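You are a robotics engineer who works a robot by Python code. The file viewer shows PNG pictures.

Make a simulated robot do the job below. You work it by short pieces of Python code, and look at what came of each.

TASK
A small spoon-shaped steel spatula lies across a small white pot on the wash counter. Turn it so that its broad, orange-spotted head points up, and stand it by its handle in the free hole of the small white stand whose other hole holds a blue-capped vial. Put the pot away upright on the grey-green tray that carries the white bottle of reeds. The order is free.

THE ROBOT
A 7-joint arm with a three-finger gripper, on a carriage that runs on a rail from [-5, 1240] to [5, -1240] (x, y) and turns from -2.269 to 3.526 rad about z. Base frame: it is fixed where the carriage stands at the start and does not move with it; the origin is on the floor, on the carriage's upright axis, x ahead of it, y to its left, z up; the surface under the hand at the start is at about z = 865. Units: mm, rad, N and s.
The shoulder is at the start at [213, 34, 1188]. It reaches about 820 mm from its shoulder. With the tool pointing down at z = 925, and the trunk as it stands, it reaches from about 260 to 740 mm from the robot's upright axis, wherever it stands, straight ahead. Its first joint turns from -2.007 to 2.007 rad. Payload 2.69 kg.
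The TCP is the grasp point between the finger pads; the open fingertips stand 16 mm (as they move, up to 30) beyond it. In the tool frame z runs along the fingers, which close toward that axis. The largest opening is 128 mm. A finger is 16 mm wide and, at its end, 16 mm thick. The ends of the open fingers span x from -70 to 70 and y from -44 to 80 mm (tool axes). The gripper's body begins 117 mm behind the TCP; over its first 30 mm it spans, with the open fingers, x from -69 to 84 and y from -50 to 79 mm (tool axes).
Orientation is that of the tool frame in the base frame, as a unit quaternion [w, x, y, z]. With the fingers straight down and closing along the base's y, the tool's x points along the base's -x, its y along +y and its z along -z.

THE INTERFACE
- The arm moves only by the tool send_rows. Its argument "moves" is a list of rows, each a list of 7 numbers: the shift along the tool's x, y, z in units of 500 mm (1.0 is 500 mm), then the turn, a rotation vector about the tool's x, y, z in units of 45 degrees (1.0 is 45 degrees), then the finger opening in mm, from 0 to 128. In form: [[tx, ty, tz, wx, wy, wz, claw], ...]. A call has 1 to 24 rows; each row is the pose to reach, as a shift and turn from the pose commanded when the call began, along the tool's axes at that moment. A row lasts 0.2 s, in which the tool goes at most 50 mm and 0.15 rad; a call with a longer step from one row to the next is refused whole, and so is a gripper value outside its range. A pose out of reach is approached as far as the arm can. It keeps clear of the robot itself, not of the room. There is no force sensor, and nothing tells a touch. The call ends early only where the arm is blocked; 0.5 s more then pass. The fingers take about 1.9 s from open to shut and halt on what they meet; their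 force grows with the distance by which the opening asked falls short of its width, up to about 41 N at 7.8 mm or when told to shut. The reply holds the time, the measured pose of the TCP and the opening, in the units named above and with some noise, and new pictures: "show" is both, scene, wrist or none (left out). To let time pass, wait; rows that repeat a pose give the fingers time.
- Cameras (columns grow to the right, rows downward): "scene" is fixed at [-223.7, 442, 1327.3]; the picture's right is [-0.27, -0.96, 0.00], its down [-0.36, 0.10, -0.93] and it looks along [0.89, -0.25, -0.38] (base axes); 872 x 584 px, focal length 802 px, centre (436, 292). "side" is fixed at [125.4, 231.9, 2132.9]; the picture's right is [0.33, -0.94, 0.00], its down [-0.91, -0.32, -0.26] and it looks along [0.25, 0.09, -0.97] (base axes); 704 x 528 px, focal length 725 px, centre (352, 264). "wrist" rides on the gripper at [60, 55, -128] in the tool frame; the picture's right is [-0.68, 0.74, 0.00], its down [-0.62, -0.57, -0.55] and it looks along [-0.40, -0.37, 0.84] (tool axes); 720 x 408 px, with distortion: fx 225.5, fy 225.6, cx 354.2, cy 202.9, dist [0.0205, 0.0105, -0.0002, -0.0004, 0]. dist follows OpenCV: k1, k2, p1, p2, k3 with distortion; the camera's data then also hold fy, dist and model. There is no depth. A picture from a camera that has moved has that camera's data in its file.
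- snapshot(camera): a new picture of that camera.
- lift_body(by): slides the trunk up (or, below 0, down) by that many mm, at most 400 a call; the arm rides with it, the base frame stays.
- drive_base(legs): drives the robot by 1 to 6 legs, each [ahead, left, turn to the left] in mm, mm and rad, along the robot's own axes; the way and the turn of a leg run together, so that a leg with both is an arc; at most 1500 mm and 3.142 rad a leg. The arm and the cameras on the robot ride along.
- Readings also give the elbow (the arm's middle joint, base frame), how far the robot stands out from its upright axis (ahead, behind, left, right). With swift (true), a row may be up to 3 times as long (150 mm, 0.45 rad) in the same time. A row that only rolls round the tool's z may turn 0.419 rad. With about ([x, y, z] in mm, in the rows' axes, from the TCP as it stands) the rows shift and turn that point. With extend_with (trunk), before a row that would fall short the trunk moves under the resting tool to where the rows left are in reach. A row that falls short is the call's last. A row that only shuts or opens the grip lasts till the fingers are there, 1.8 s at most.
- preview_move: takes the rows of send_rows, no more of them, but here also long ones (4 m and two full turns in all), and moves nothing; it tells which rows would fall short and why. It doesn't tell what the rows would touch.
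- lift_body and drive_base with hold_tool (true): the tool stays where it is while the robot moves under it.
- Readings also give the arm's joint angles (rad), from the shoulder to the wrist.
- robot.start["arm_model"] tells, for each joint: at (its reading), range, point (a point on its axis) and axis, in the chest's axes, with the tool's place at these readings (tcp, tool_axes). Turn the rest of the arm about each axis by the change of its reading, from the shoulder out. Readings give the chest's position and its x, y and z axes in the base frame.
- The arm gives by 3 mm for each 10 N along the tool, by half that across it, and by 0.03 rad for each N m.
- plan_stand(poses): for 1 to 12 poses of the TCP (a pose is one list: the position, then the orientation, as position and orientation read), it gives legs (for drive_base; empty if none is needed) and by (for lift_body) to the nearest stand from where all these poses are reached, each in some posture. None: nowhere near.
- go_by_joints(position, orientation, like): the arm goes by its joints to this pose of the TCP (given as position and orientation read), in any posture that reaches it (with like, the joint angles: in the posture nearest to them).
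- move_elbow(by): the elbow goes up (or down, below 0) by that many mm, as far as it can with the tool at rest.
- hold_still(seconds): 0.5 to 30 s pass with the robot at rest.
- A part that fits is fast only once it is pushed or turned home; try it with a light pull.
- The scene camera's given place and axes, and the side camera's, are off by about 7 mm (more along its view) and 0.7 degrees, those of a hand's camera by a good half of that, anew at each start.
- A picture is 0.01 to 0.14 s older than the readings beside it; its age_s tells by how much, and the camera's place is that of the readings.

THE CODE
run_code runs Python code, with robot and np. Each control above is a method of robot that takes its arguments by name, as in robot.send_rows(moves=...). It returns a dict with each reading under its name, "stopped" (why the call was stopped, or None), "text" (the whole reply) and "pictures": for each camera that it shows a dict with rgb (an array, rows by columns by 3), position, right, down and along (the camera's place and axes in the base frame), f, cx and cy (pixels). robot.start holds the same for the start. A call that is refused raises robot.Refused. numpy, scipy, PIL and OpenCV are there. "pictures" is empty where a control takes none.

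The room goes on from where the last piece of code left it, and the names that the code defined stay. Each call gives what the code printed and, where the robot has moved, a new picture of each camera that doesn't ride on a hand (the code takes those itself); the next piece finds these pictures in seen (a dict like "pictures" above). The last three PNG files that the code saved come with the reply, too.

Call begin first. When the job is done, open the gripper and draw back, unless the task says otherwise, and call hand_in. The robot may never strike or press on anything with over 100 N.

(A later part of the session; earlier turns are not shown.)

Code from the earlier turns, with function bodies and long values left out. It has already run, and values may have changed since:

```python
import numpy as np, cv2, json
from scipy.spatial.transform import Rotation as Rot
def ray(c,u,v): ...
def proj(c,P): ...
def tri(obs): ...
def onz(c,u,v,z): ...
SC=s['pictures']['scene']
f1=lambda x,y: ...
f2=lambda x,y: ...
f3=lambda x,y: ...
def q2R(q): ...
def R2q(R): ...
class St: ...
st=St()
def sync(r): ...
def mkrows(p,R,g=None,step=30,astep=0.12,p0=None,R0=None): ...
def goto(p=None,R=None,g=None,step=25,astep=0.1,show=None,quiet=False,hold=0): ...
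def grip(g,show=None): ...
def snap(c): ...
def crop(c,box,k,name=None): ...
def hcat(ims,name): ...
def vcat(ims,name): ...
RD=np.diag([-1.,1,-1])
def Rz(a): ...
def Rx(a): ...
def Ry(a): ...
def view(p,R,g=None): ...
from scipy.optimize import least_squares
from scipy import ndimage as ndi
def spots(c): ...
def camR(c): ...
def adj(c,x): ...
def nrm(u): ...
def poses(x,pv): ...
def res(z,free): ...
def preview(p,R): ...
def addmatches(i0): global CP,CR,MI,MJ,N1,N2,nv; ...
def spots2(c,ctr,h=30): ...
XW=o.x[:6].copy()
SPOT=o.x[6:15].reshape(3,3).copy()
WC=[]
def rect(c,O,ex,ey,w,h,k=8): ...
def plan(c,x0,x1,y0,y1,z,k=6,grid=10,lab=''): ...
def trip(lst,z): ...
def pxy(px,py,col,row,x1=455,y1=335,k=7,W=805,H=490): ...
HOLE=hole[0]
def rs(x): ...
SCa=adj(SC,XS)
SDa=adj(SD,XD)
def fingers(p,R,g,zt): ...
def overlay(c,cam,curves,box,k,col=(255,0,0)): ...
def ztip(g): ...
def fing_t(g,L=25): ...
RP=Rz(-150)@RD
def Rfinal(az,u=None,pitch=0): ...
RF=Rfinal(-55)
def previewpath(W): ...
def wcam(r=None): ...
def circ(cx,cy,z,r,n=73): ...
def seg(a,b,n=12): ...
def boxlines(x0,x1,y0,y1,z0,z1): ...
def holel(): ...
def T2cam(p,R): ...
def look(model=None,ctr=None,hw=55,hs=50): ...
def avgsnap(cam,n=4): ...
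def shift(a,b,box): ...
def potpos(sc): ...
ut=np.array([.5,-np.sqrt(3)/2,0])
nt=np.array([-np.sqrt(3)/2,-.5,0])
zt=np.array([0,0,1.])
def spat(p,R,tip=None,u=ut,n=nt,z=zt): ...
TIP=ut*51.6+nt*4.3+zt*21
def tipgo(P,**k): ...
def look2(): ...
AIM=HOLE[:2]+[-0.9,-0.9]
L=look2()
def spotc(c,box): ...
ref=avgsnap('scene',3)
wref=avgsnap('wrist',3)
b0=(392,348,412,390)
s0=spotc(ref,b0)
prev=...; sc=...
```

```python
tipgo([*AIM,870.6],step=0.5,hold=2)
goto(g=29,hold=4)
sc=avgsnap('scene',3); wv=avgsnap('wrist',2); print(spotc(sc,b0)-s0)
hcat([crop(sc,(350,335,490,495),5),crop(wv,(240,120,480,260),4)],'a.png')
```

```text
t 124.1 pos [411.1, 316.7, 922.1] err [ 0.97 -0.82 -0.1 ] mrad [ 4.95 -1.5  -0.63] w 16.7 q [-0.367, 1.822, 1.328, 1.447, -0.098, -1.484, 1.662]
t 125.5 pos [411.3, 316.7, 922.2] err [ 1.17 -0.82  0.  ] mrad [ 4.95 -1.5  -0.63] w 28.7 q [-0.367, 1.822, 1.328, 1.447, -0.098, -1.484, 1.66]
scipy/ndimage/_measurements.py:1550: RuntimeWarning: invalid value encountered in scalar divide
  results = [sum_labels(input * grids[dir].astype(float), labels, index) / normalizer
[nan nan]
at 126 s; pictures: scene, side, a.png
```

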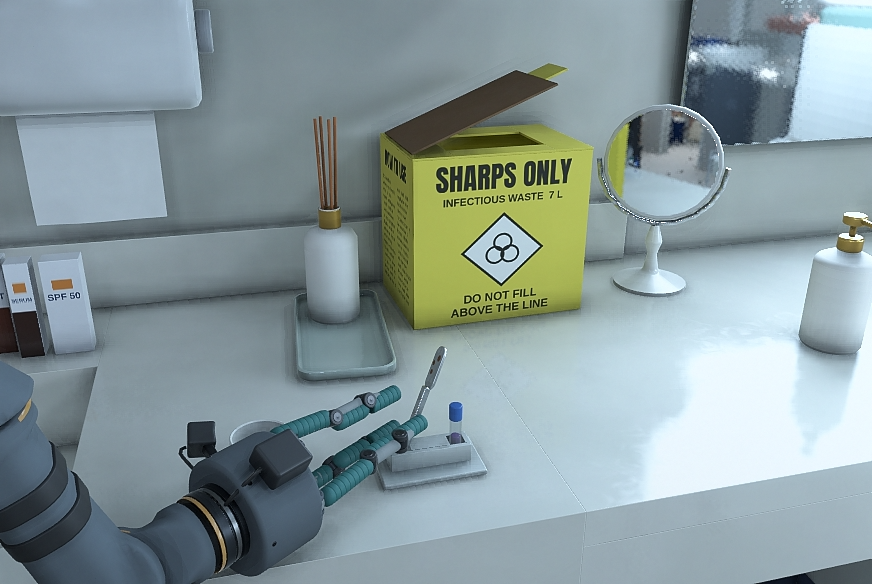

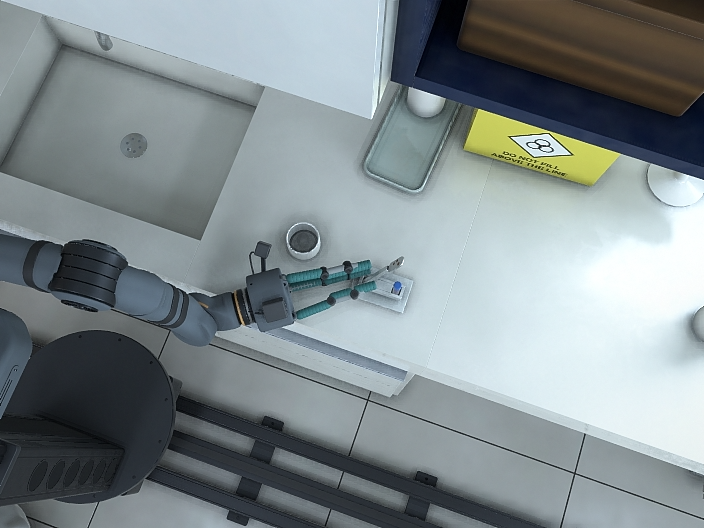

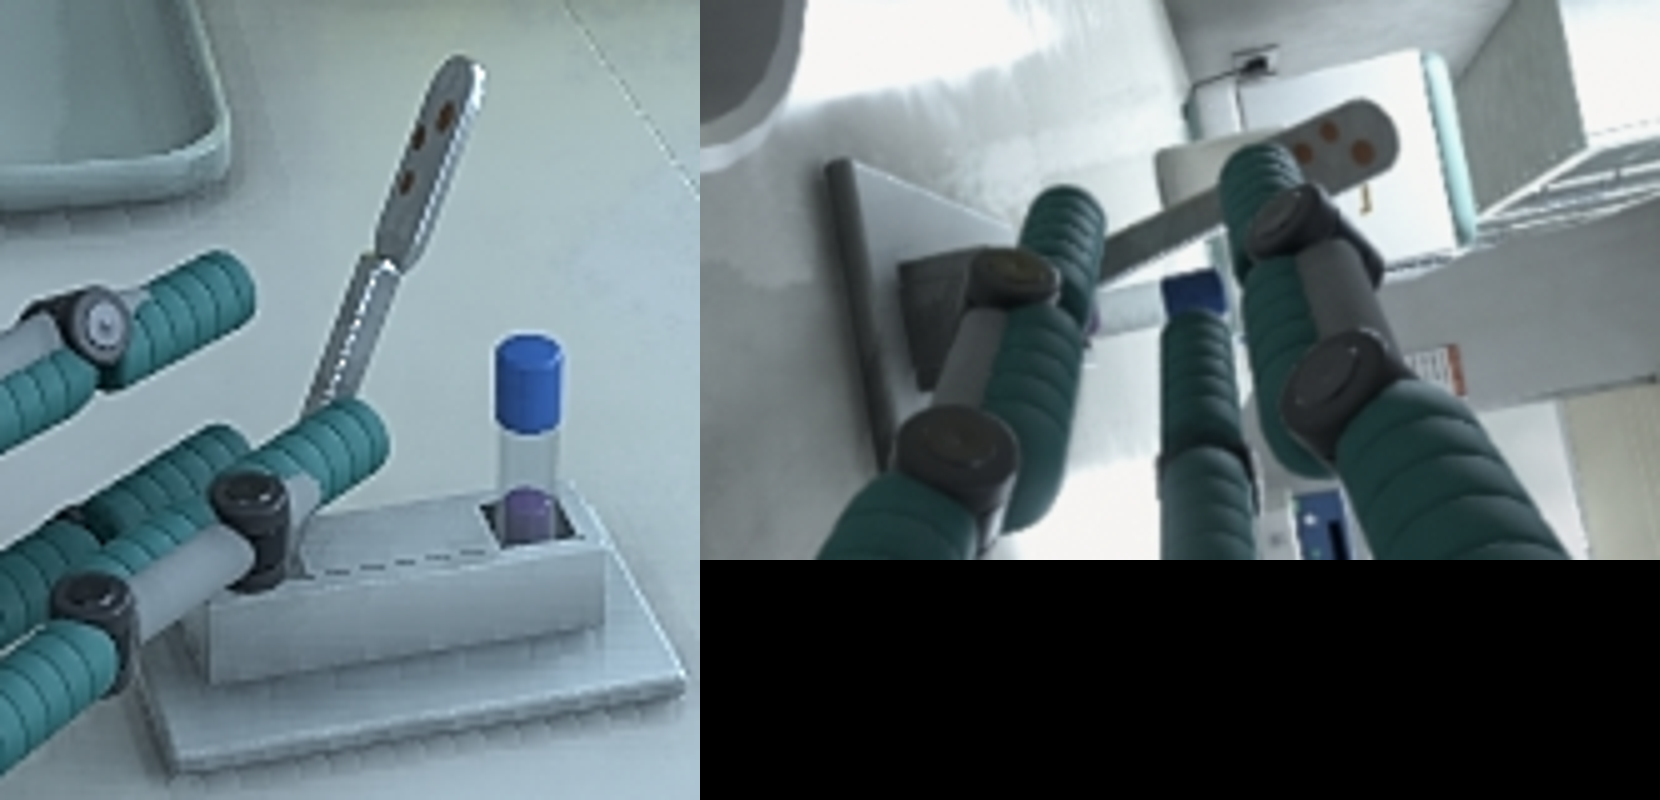

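```python
def spots3(c,box,thr=12):
    im=c['rgb'][box[1]:box[3],box[0]:box[2]].astype(float); o=im[...,0]-im[...,2]; o=o-np.median(o)
    o=ndi.gaussian_filter(o,0.5)
    Lb,n=ndi.label(o>thr); out=[]
    for i in range(1,n+1):
        if (Lb==i).sum()<2: continue
        wv_=np.clip(o-thr/2,0,None)*ndi.binary_dilation(Lb==i); cy,cx=ndi.center_of_mass(wv_); out.append((float(cx+box[0]),float(cy+box[1]),int((Lb==i).sum())))
    return out
robot.hold_still(seconds=3)
sc2=avgsnap('scene',3); print(shift(sc,sc2,(425,342,452,385)))
sd=avgsnap('side',4); cw=wcam()
print(spots3(sc2,(425,350,446,378),20),spots3(cw,(383,146,412,164),20))
crop(sd,(345,240,425,315),10,'b.png')
A=tri([(SCa,350+446/5-.4,335+116/5-.4),(cw,240+(1362-700)/4-.4,120+152/4-.4)]);B=tri([(SCa,350+407/5-.4,335+182/5-.4),(cw,240+(1300-700)/4-.4,120+153/4-.4)]);print(A,B)
d=A[0]-HOLE; print(d,np.degrees(np.arctan2(np.hypot(*d[:2]),d[2])))
```

```text
[-0.03 -0.07]
[(438.5059168687588, 358.00416237517834, 11), (433.34065862350513, 362.17146300744696, 6), (430.9013670292978, 371.1570820086818, 6)] [(396.84909029845136, 152.52975444185975, 12), (390.6593453359155, 157.68647202744444, 12), (405.1177203414531, 157.61030101745976, 19)]
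(array([445.17, 253.78, 966.42]), [0.5, 0.5]) (array([446.73, 261.23, 951.65]), [0.8, 0.8])
[ 25.62 -44.97  77.91] 33.59883129466694
at 129 s; pictures: scene, side, b.png
```

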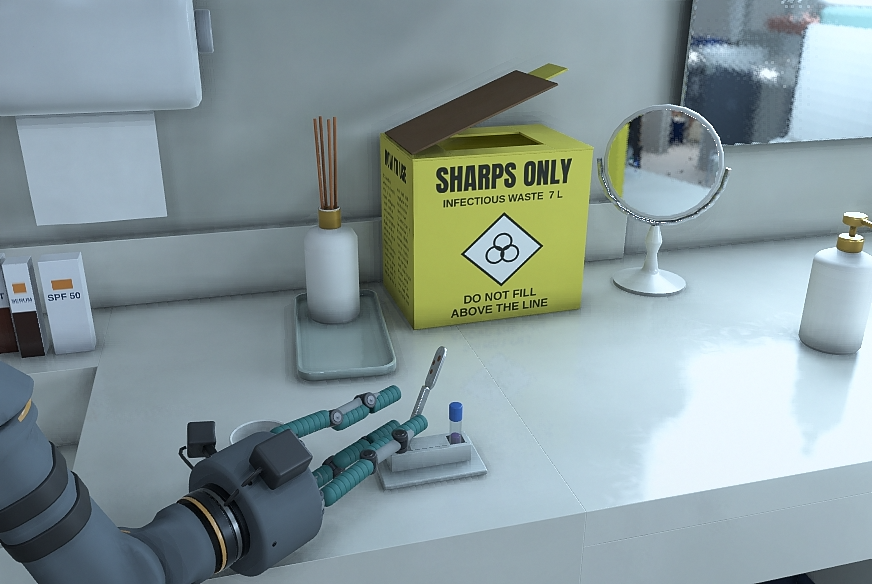

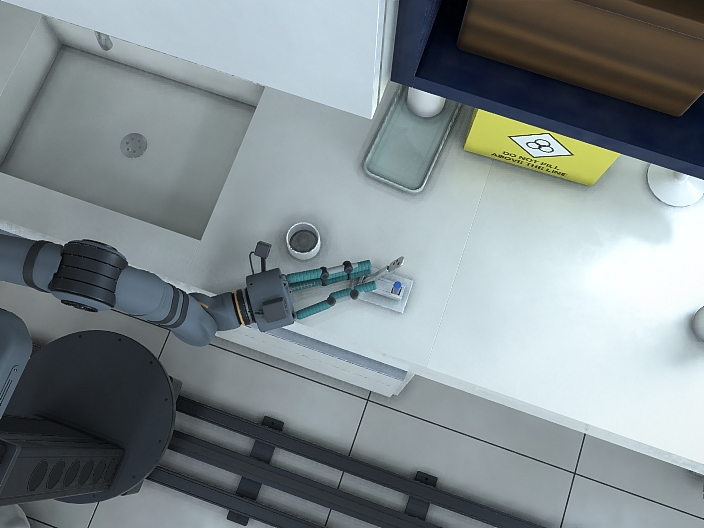

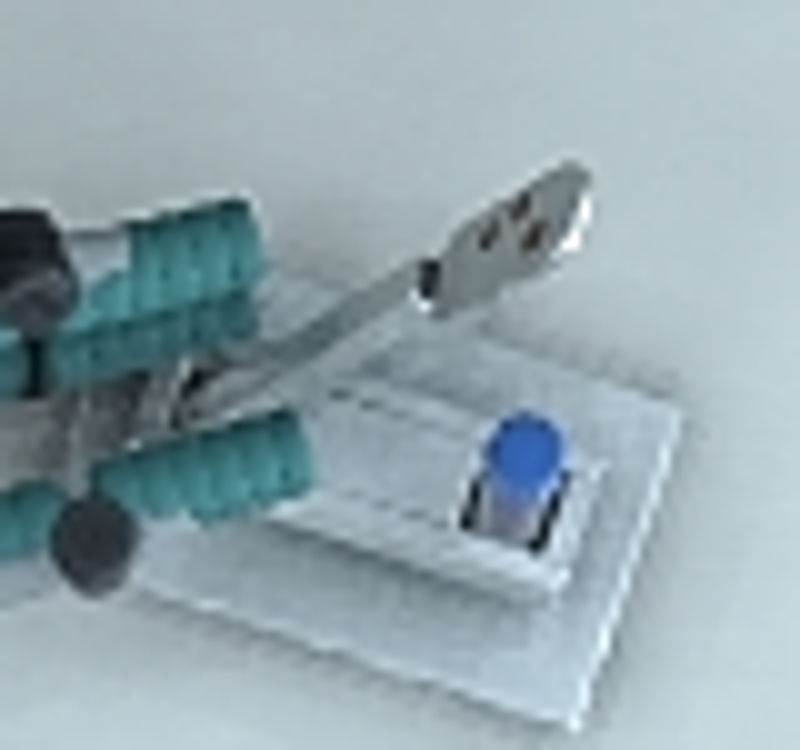

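```python
dd=RF[:,2].copy()
goto(st.p-dd*25+[0,0,2],RF,step=4)
goto(st.p-dd*10+[0,0,25],RF,step=8,hold=2)
sc3=avgsnap('scene',4); print('moved',shift(sc2,sc3,(425,342,452,385)))
cw3=wcam(); cw3['rgb']=avgsnap('wrist',3)['rgb']; sd3=avgsnap('side',4)
hcat([crop(sc3,(370,335,490,495),6),crop(cw3,(240,120,440,280),5)],'a.png')
print(spots3(sc3,(425,350,446,378),20))
u=proj(cw3,[446,257,959])[0].astype(int); print(spots3(cw3,(u[0]-15,u[1]-12,u[0]+15,u[1]+12),20))
```

```text
t 130.2 pos [397.0, 337.7, 924.9] err [ 1.21 -0.3   0.7 ] mrad [ 4.95 -1.5  -0.63] w 28.7 q [-0.428, 1.904, 1.302, 1.529, -0.086, -1.548, 1.663]
t 131.5 pos [390.7, 346.0, 948.2] err [ 0.65 -0.19 -1.  ] mrad [ 4.95 -1.5  -0.63] w 28.7 q [-0.466, 1.95, 1.216, 1.606, -0.096, -1.539, 1.667]
moved [-0. -0.]
[(438.4859719716755, 358.00769460484446, 10), (433.3713468466909, 362.2010915043532, 5), (430.89224162210286, 371.1306163363652, 6)]
[(368.6223802714323, 146.55339872041196, 5), (376.0534467486682, 151.09392383515893, 17), (362.5626185549187, 151.0764595833571, 7)]
at 132 s; pictures: scene, side, a.png
```

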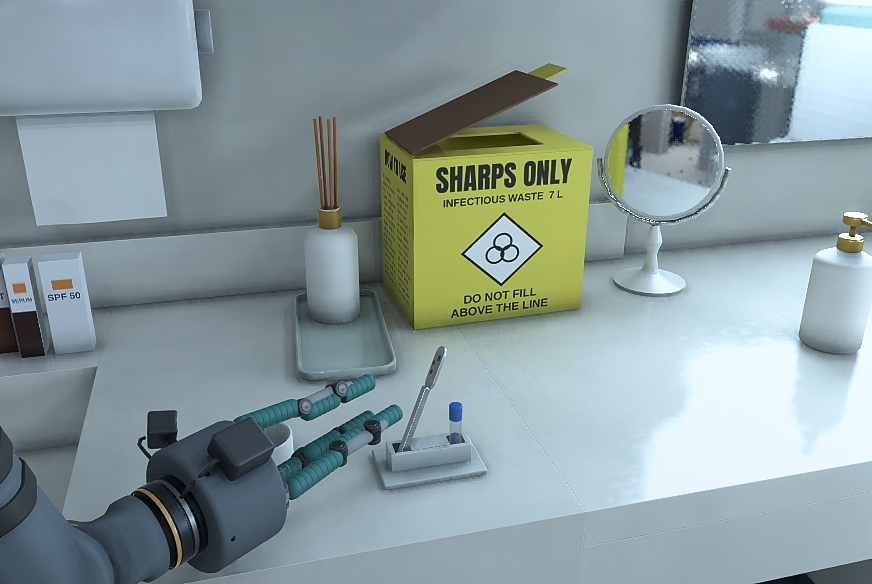

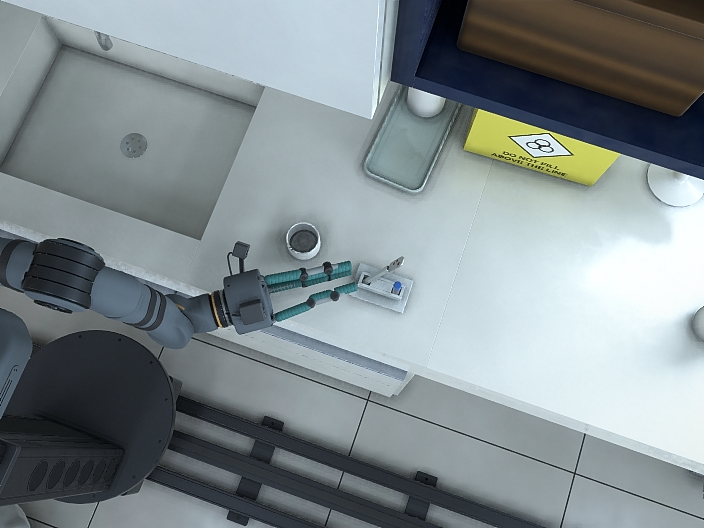

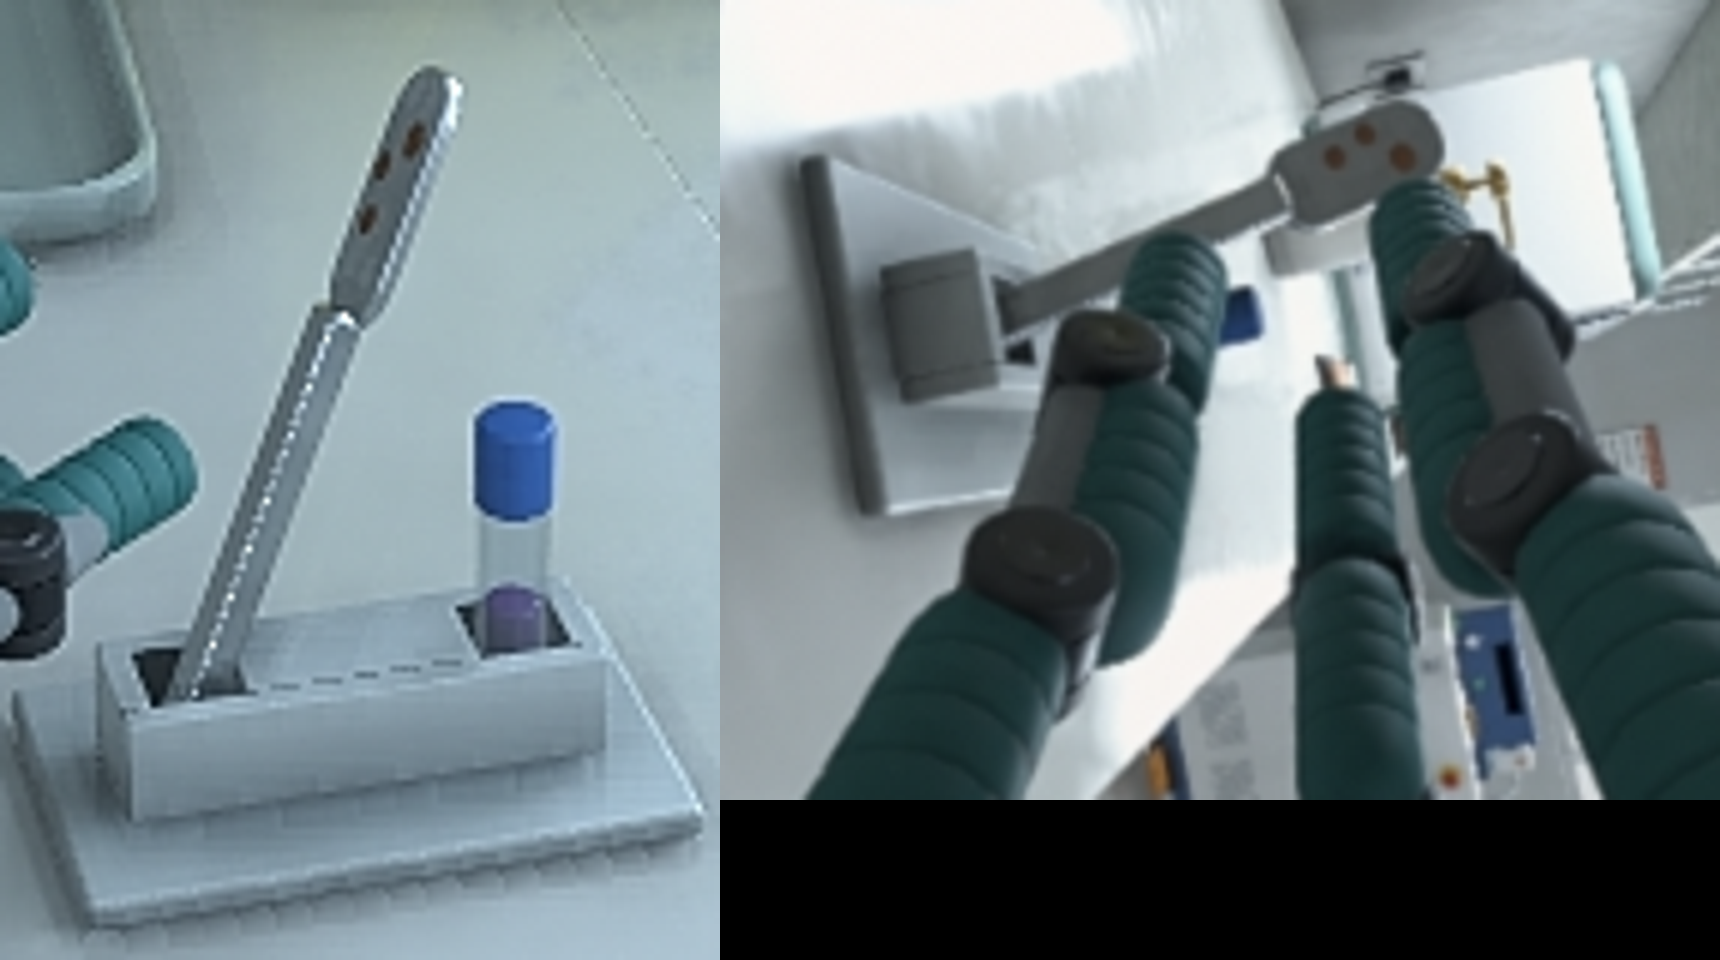

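```python
SL=np.array([[492-s_[1],449-s_[0],-0.2] for s_ in SPOT])
def spat2(O,A):
    L=boxlines(0,80,-4.7,4.7,-3,3)+[circ(*s_,2.5) for s_ in SL]
    return [O+l@A.T for l in L]
A0=RF@np.stack([-ut,nt,zt],1); print(np.linalg.det(A0))
obs=[(SCa,np.array([(438.49,358.0),(433.37,362.2),(430.89,371.13)])),(cw3,np.array([(376.05,151.09),(368.62,146.55),(362.56,151.08)]))]
lin=[(SCa,(370+212/6-.42,335+660/6-.42)),(SCa,(370+328/6-.42,335+350/6-.42)),(cw3,(240+310/5-.4,120+304/5-.4)),(cw3,(240+530/5-.4,120+205/5-.4))]
def fitpose(obs,lin,O0,A0):
    def f(x):
        O=x[:3];A=Rot.from_rotvec(x[3:6]).as_matrix()@A0; out=[]
        for k,(c,u) in enumerate(obs):
            out.append(((proj(c,O+SL@A.T)-u)/0.25).ravel())
        for c,u in lin:
            o_,d_=ray(c,*u);n=np.cross(d_,A[:,0]);out.append([(O-o_)@n/np.linalg.norm(n)/0.4])
        return np.concatenate(out)
    o=least_squares(f,np.r_[O0,0,0,0],x_scale=[1,1,1,.01,.01,.01]); print(o.fun)
    return o.x[:3],Rot.from_rotvec(o.x[3:]).as_matrix()@A0
O1,A1=fitpose(obs,lin,np.array([416,303,870.]),A0)
print(O1,A1.T,'lean',np.degrees(np.arccos(A1[2,0])))
hcat([overlay(sc3,SCa,spat2(O1,A1)+holel(),(370,335,490,495),6),overlay(cw3,cw3,spat2(O1,A1)+holel(),(240,120,440,280),5)],'a.png')
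AT=np.stack([-ut,nt,zt],1)
RG=A1@AT.T
TIP2=ut*55+nt*5.25+zt*20
pg=O1-RG@TIP2; print(pg,RG[:,2])
previewpath([(pg-RG[:,2]*35,RG),(pg,RG)])
```

```text
1.0
[ 0.11  0.12  0.    0.25  0.08  0.43  0.59  0.02 -0.19 -0.87 -0.02 -0.45
 -0.08  0.13 -0.62  1.75]
[416.46 302.64 872.15] [[ 0.28 -0.44  0.86]
 [-0.96 -0.12  0.25]
 [-0.   -0.89 -0.45]] lean 31.18246912753393
[436.95 297.13 926.94] [-0.   -0.89 -0.45]
every row is in reach
at 132 s; pictures: scene, side, a.png
```

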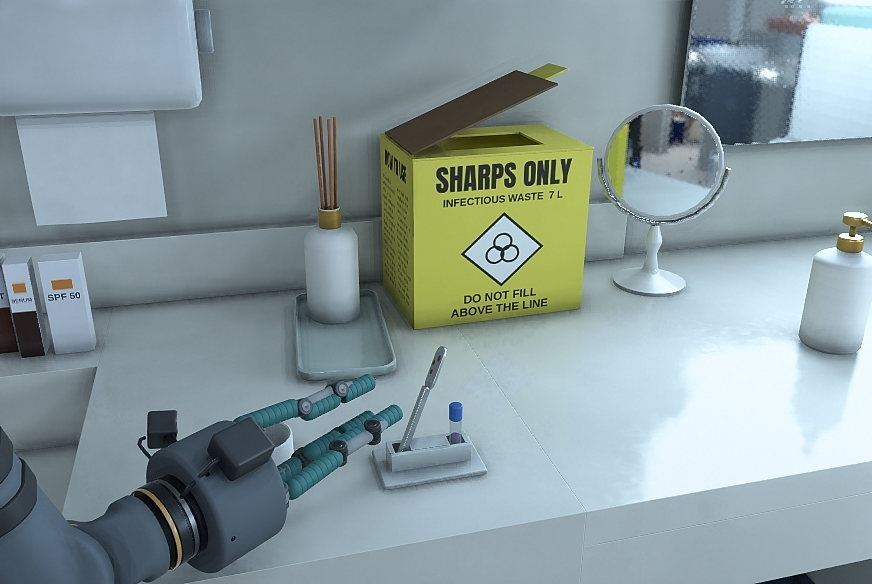

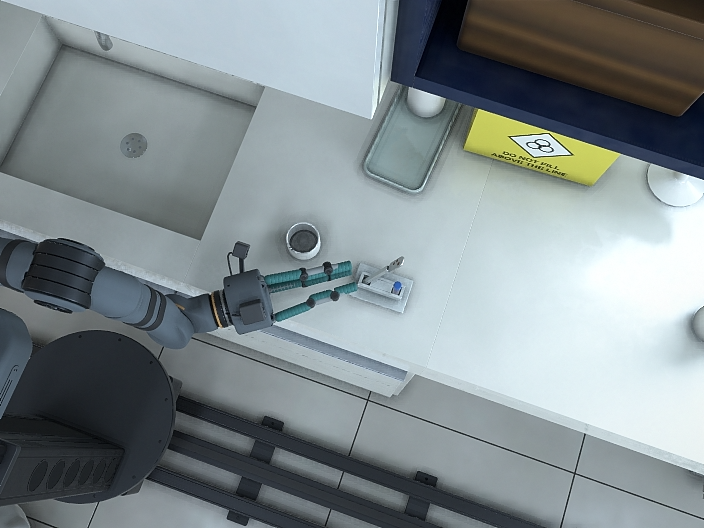

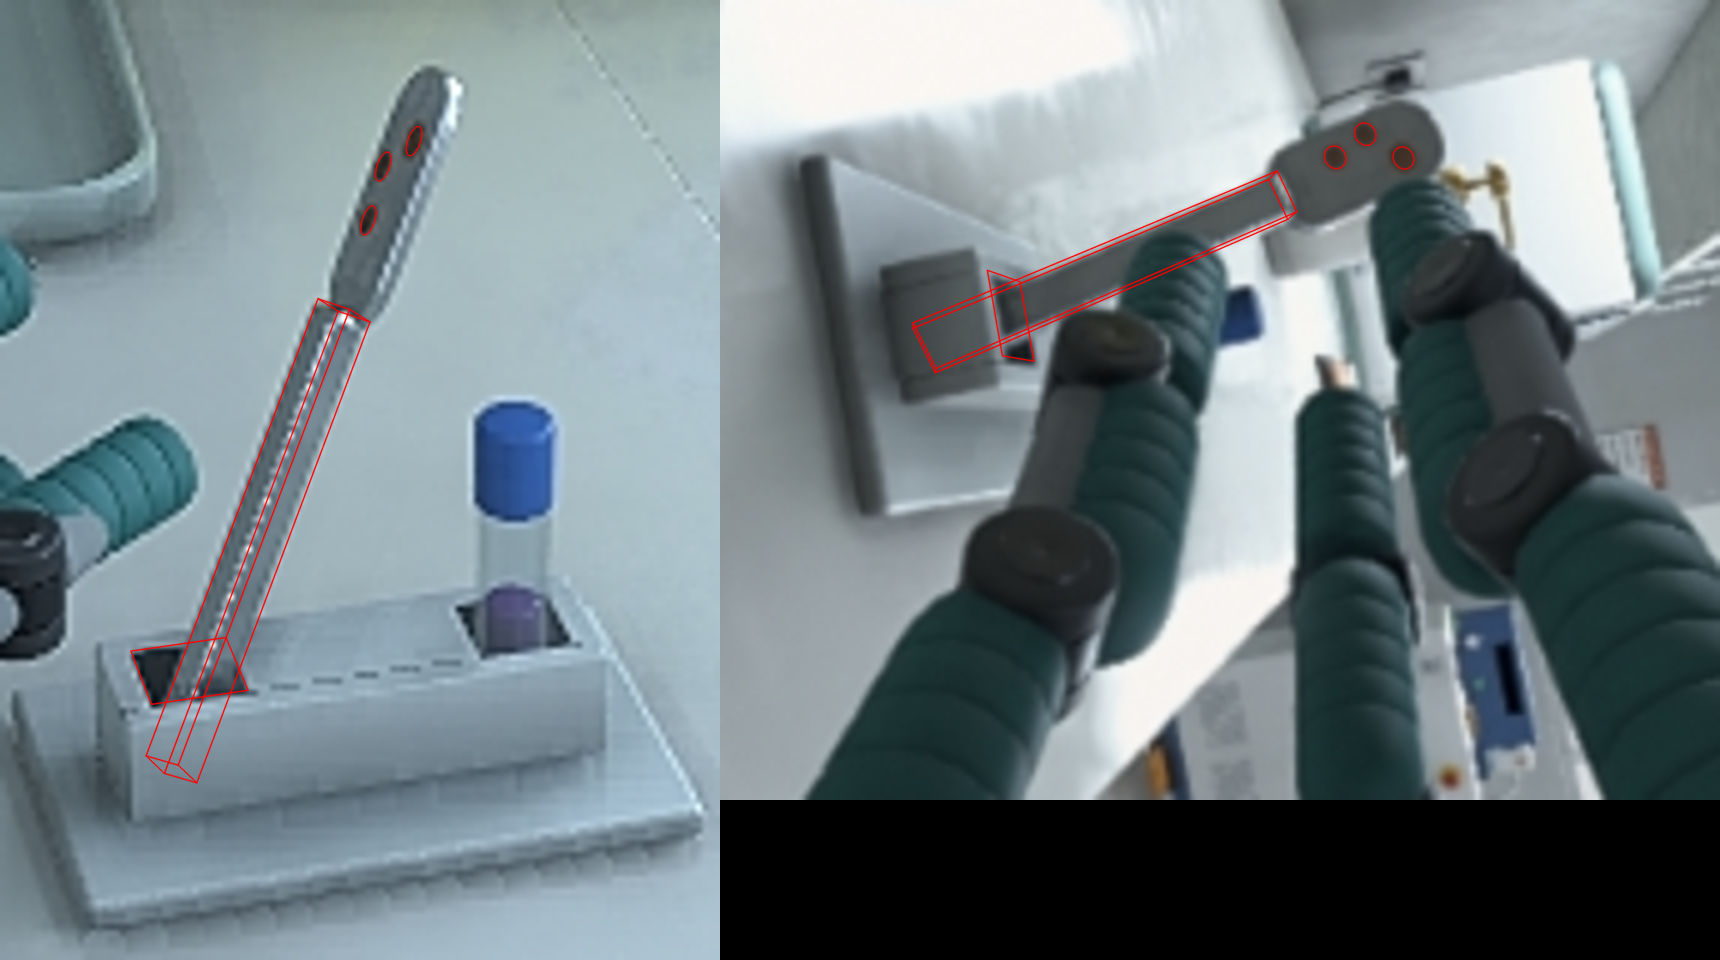

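```python
goto(st.p-dd*15+[0,0,70],RF,step=15)
goto([420,470,1020],RP,astep=0.12)
goto([420,470,1020],Rz(-75)@RD,astep=0.14,g=78)
goto([420,470,1020],RD,astep=0.14)
ims=[plan(WC[i],610,910,220,400,878,k=2.5,grid=20,lab=str(i)) for i in (3,4,5,7,9,14,11)]+[plan(SCa,610,910,220,400,878,k=2.5,grid=20,lab='sc')]
vcat([hcat(ims[:4],'a.png'),hcat(ims[4:],'a.png')],'a.png')
```

```text
t 133.0 pos [380.9, 357.9, 1019.5] err [-0.55 -0.58  0.3 ] mrad [ 3.76 -2.26 -0.69] w 28.7 q [-0.518, 2.014, 0.99, 1.752, -0.157, -1.456, 1.682]
t 136.7 pos [420.8, 469.5, 1020.2] err [ 0.8 -0.5  0.2] mrad [ 3.86  1.04 -1.62] w 28.7 q [0.92, -0.086, 0.496, 1.337, -0.459, 1.562, 1.321]
t 139.1 pos [420.8, 469.4, 1020.0] err [ 0.8 -0.6  0. ] mrad [-1.96  4.02  6.39] w 77.5 q [1.075, -0.302, 0.511, 1.309, -0.469, 1.574, 0.065]
t 141.4 pos [420.0, 469.2, 1020.8] err [ 0.  -0.8  0.8] mrad [ 2. -2.  6.] w 77.5 q [1.162, -0.419, 0.527, 1.281, -0.471, 1.592, -1.225]
at 141 s; pictures: scene, side, a.png
```

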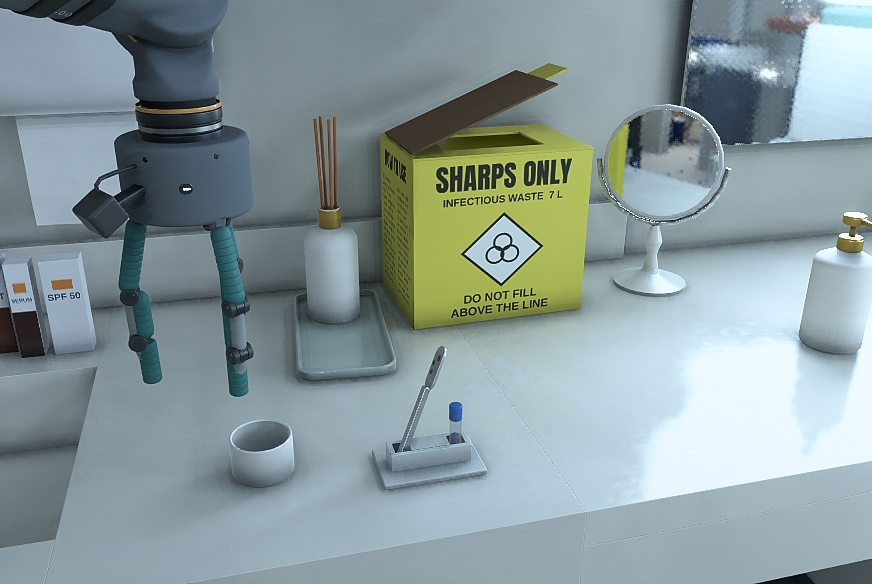

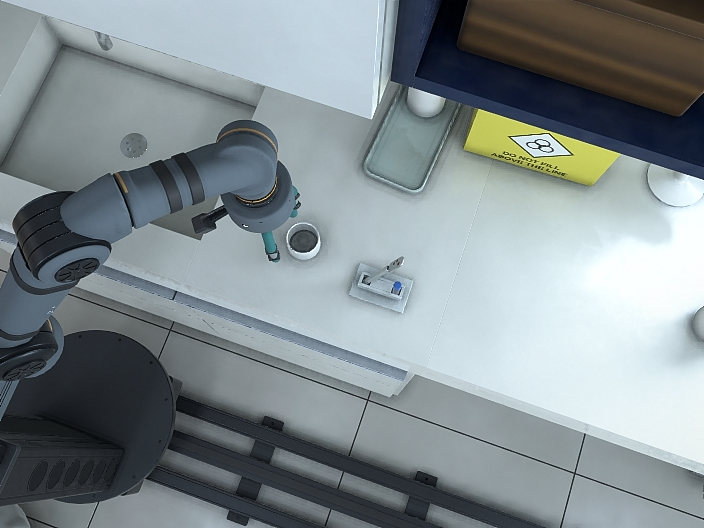

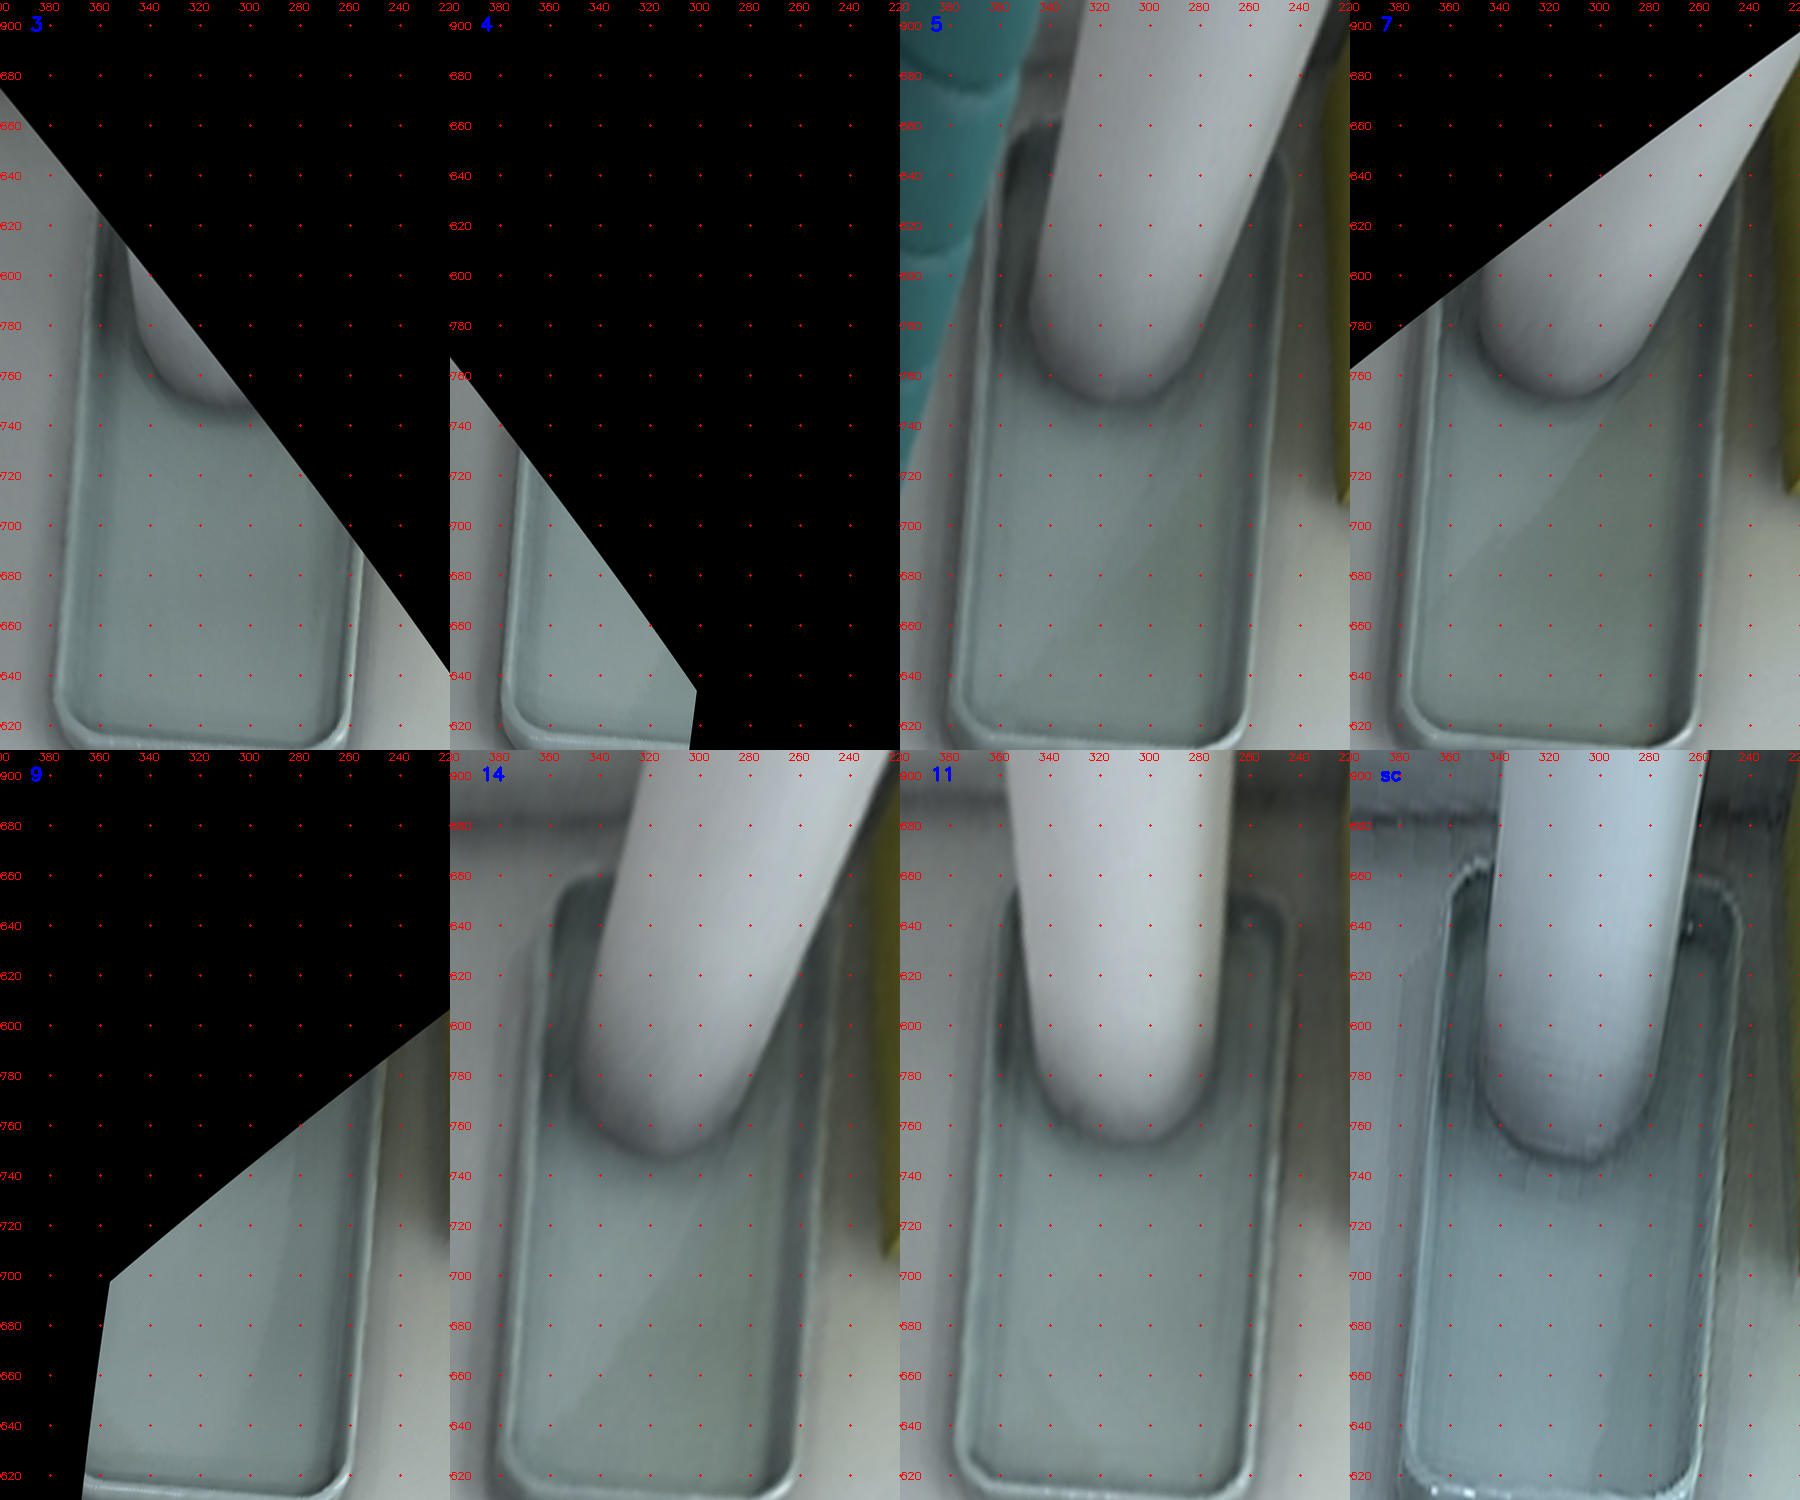

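```python
POT=potpos(avgsnap('scene',3)); print(POT)
POT[:2]=[450.6,430.2]
model=[circ(*POT,29.3),circ(*POT,26.6)]
goto([POT[0],POT[1],980],RD)
goto([POT[0],POT[1],942],RD,step=10,hold=1)
L=look(model,hw=70,hs=60)
```

```text
[451.04 430.21 903.3 ]
t 142.5 pos [451.4, 429.9, 979.0] err [ 0.8 -0.3 -1. ] mrad [4. 2. 2.] w 77.5 q [1.103, -0.321, 0.752, 1.04, -0.48, 1.616, -1.267]
t 143.7 pos [451.1, 428.9, 941.1] err [ 0.5 -1.3 -0.9] mrad [-0. -0.  2.] w 77.5 q [1.162, -0.4, 0.792, 1.117, -0.421, 1.463, -1.189]
tool by cam [450.97 427.67 942.27] by reading [451.1 428.9 941.1] tilt mrad [-0.71  1.57] [0. 0.]
at 144 s; pictures: scene, side, l.png
```

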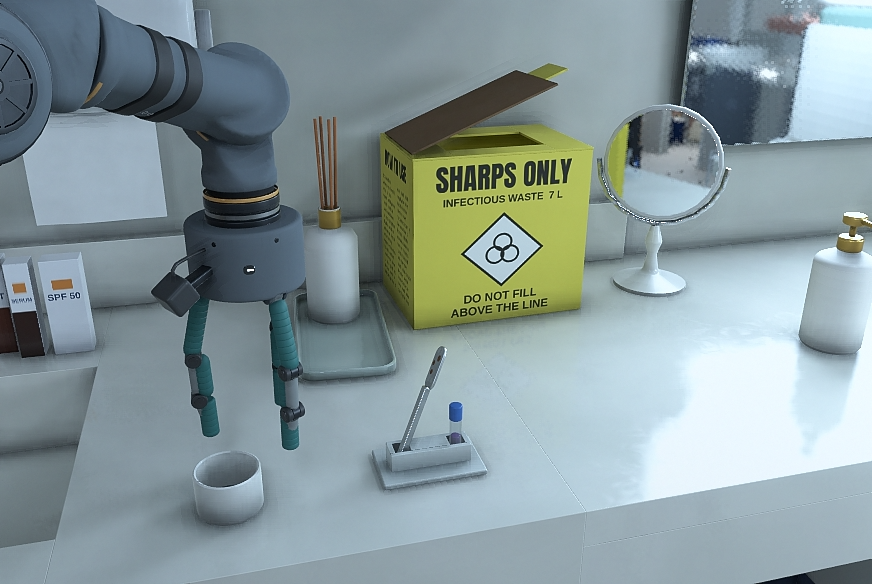

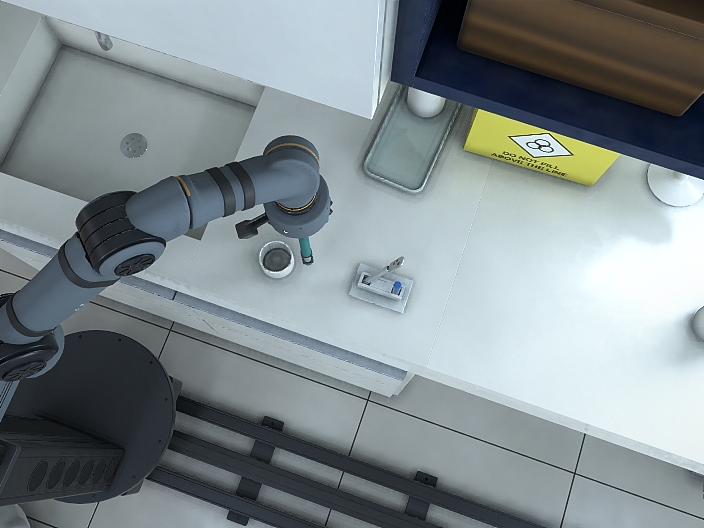

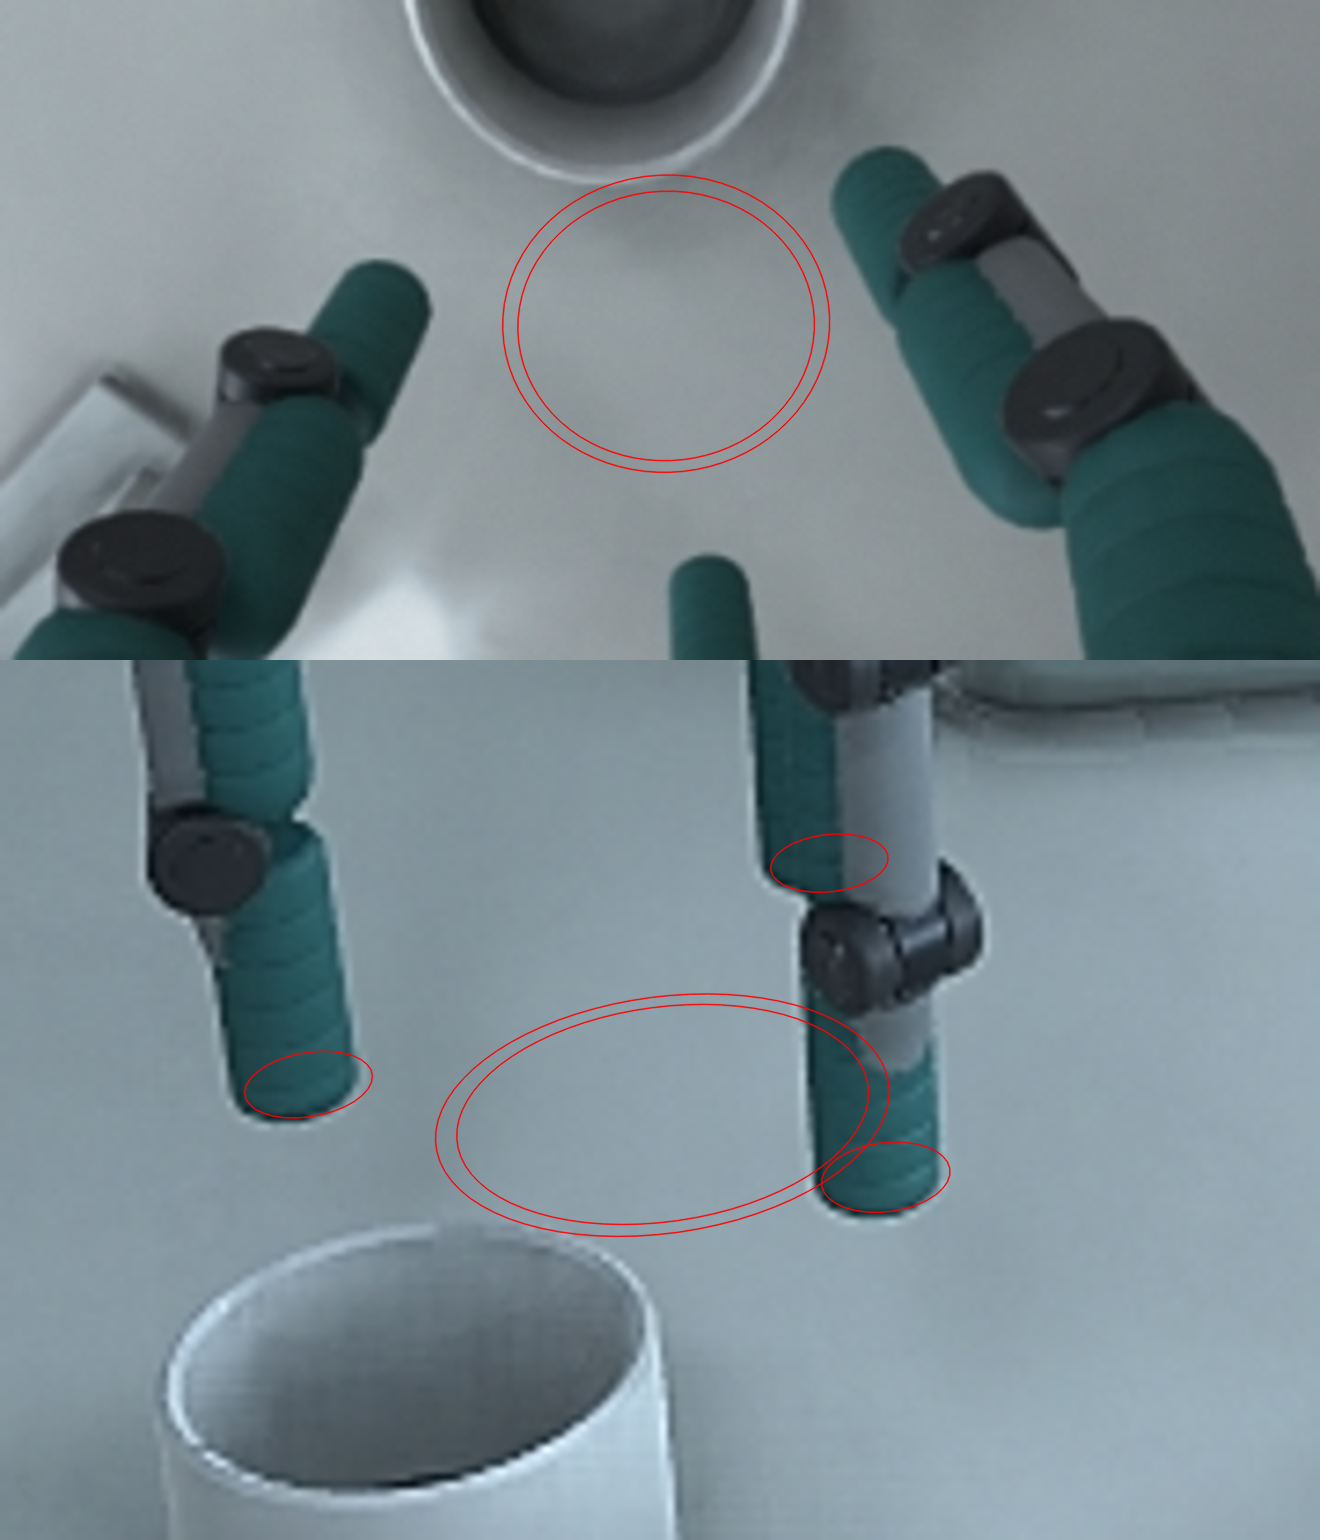

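```python
a=avgsnap('scene',3); robot.hold_still(seconds=2); b=avgsnap('scene',3)
print('drift',shift(a,b,(185,445,272,530)),'spatula',shift(sc3,b,(425,342,452,385)),'stand',shift(SC,b,(420,455,490,490)),'tray',shift(SC,b,(315,300,400,385)))
cw=wcam(); sd=avgsnap('side',2)
hcat([plan(c_,355,445,420,510,903.3,k=7,lab=n) for c_,n in ((cw,'wrist'),({**SCa,'rgb':b['rgb']},'scene'),({**SDa,'rgb':sd['rgb']},'side'))],'a.png')
crop(cw,(0,0,720,408),2,'w.png')
```

```text
drift [-0.    0.01] spatula [-0.01  0.03] stand [ 0.02 -0.01] tray [ 0.2  -0.21]
at 146 s; pictures: scene, side, a.png, w.png
```

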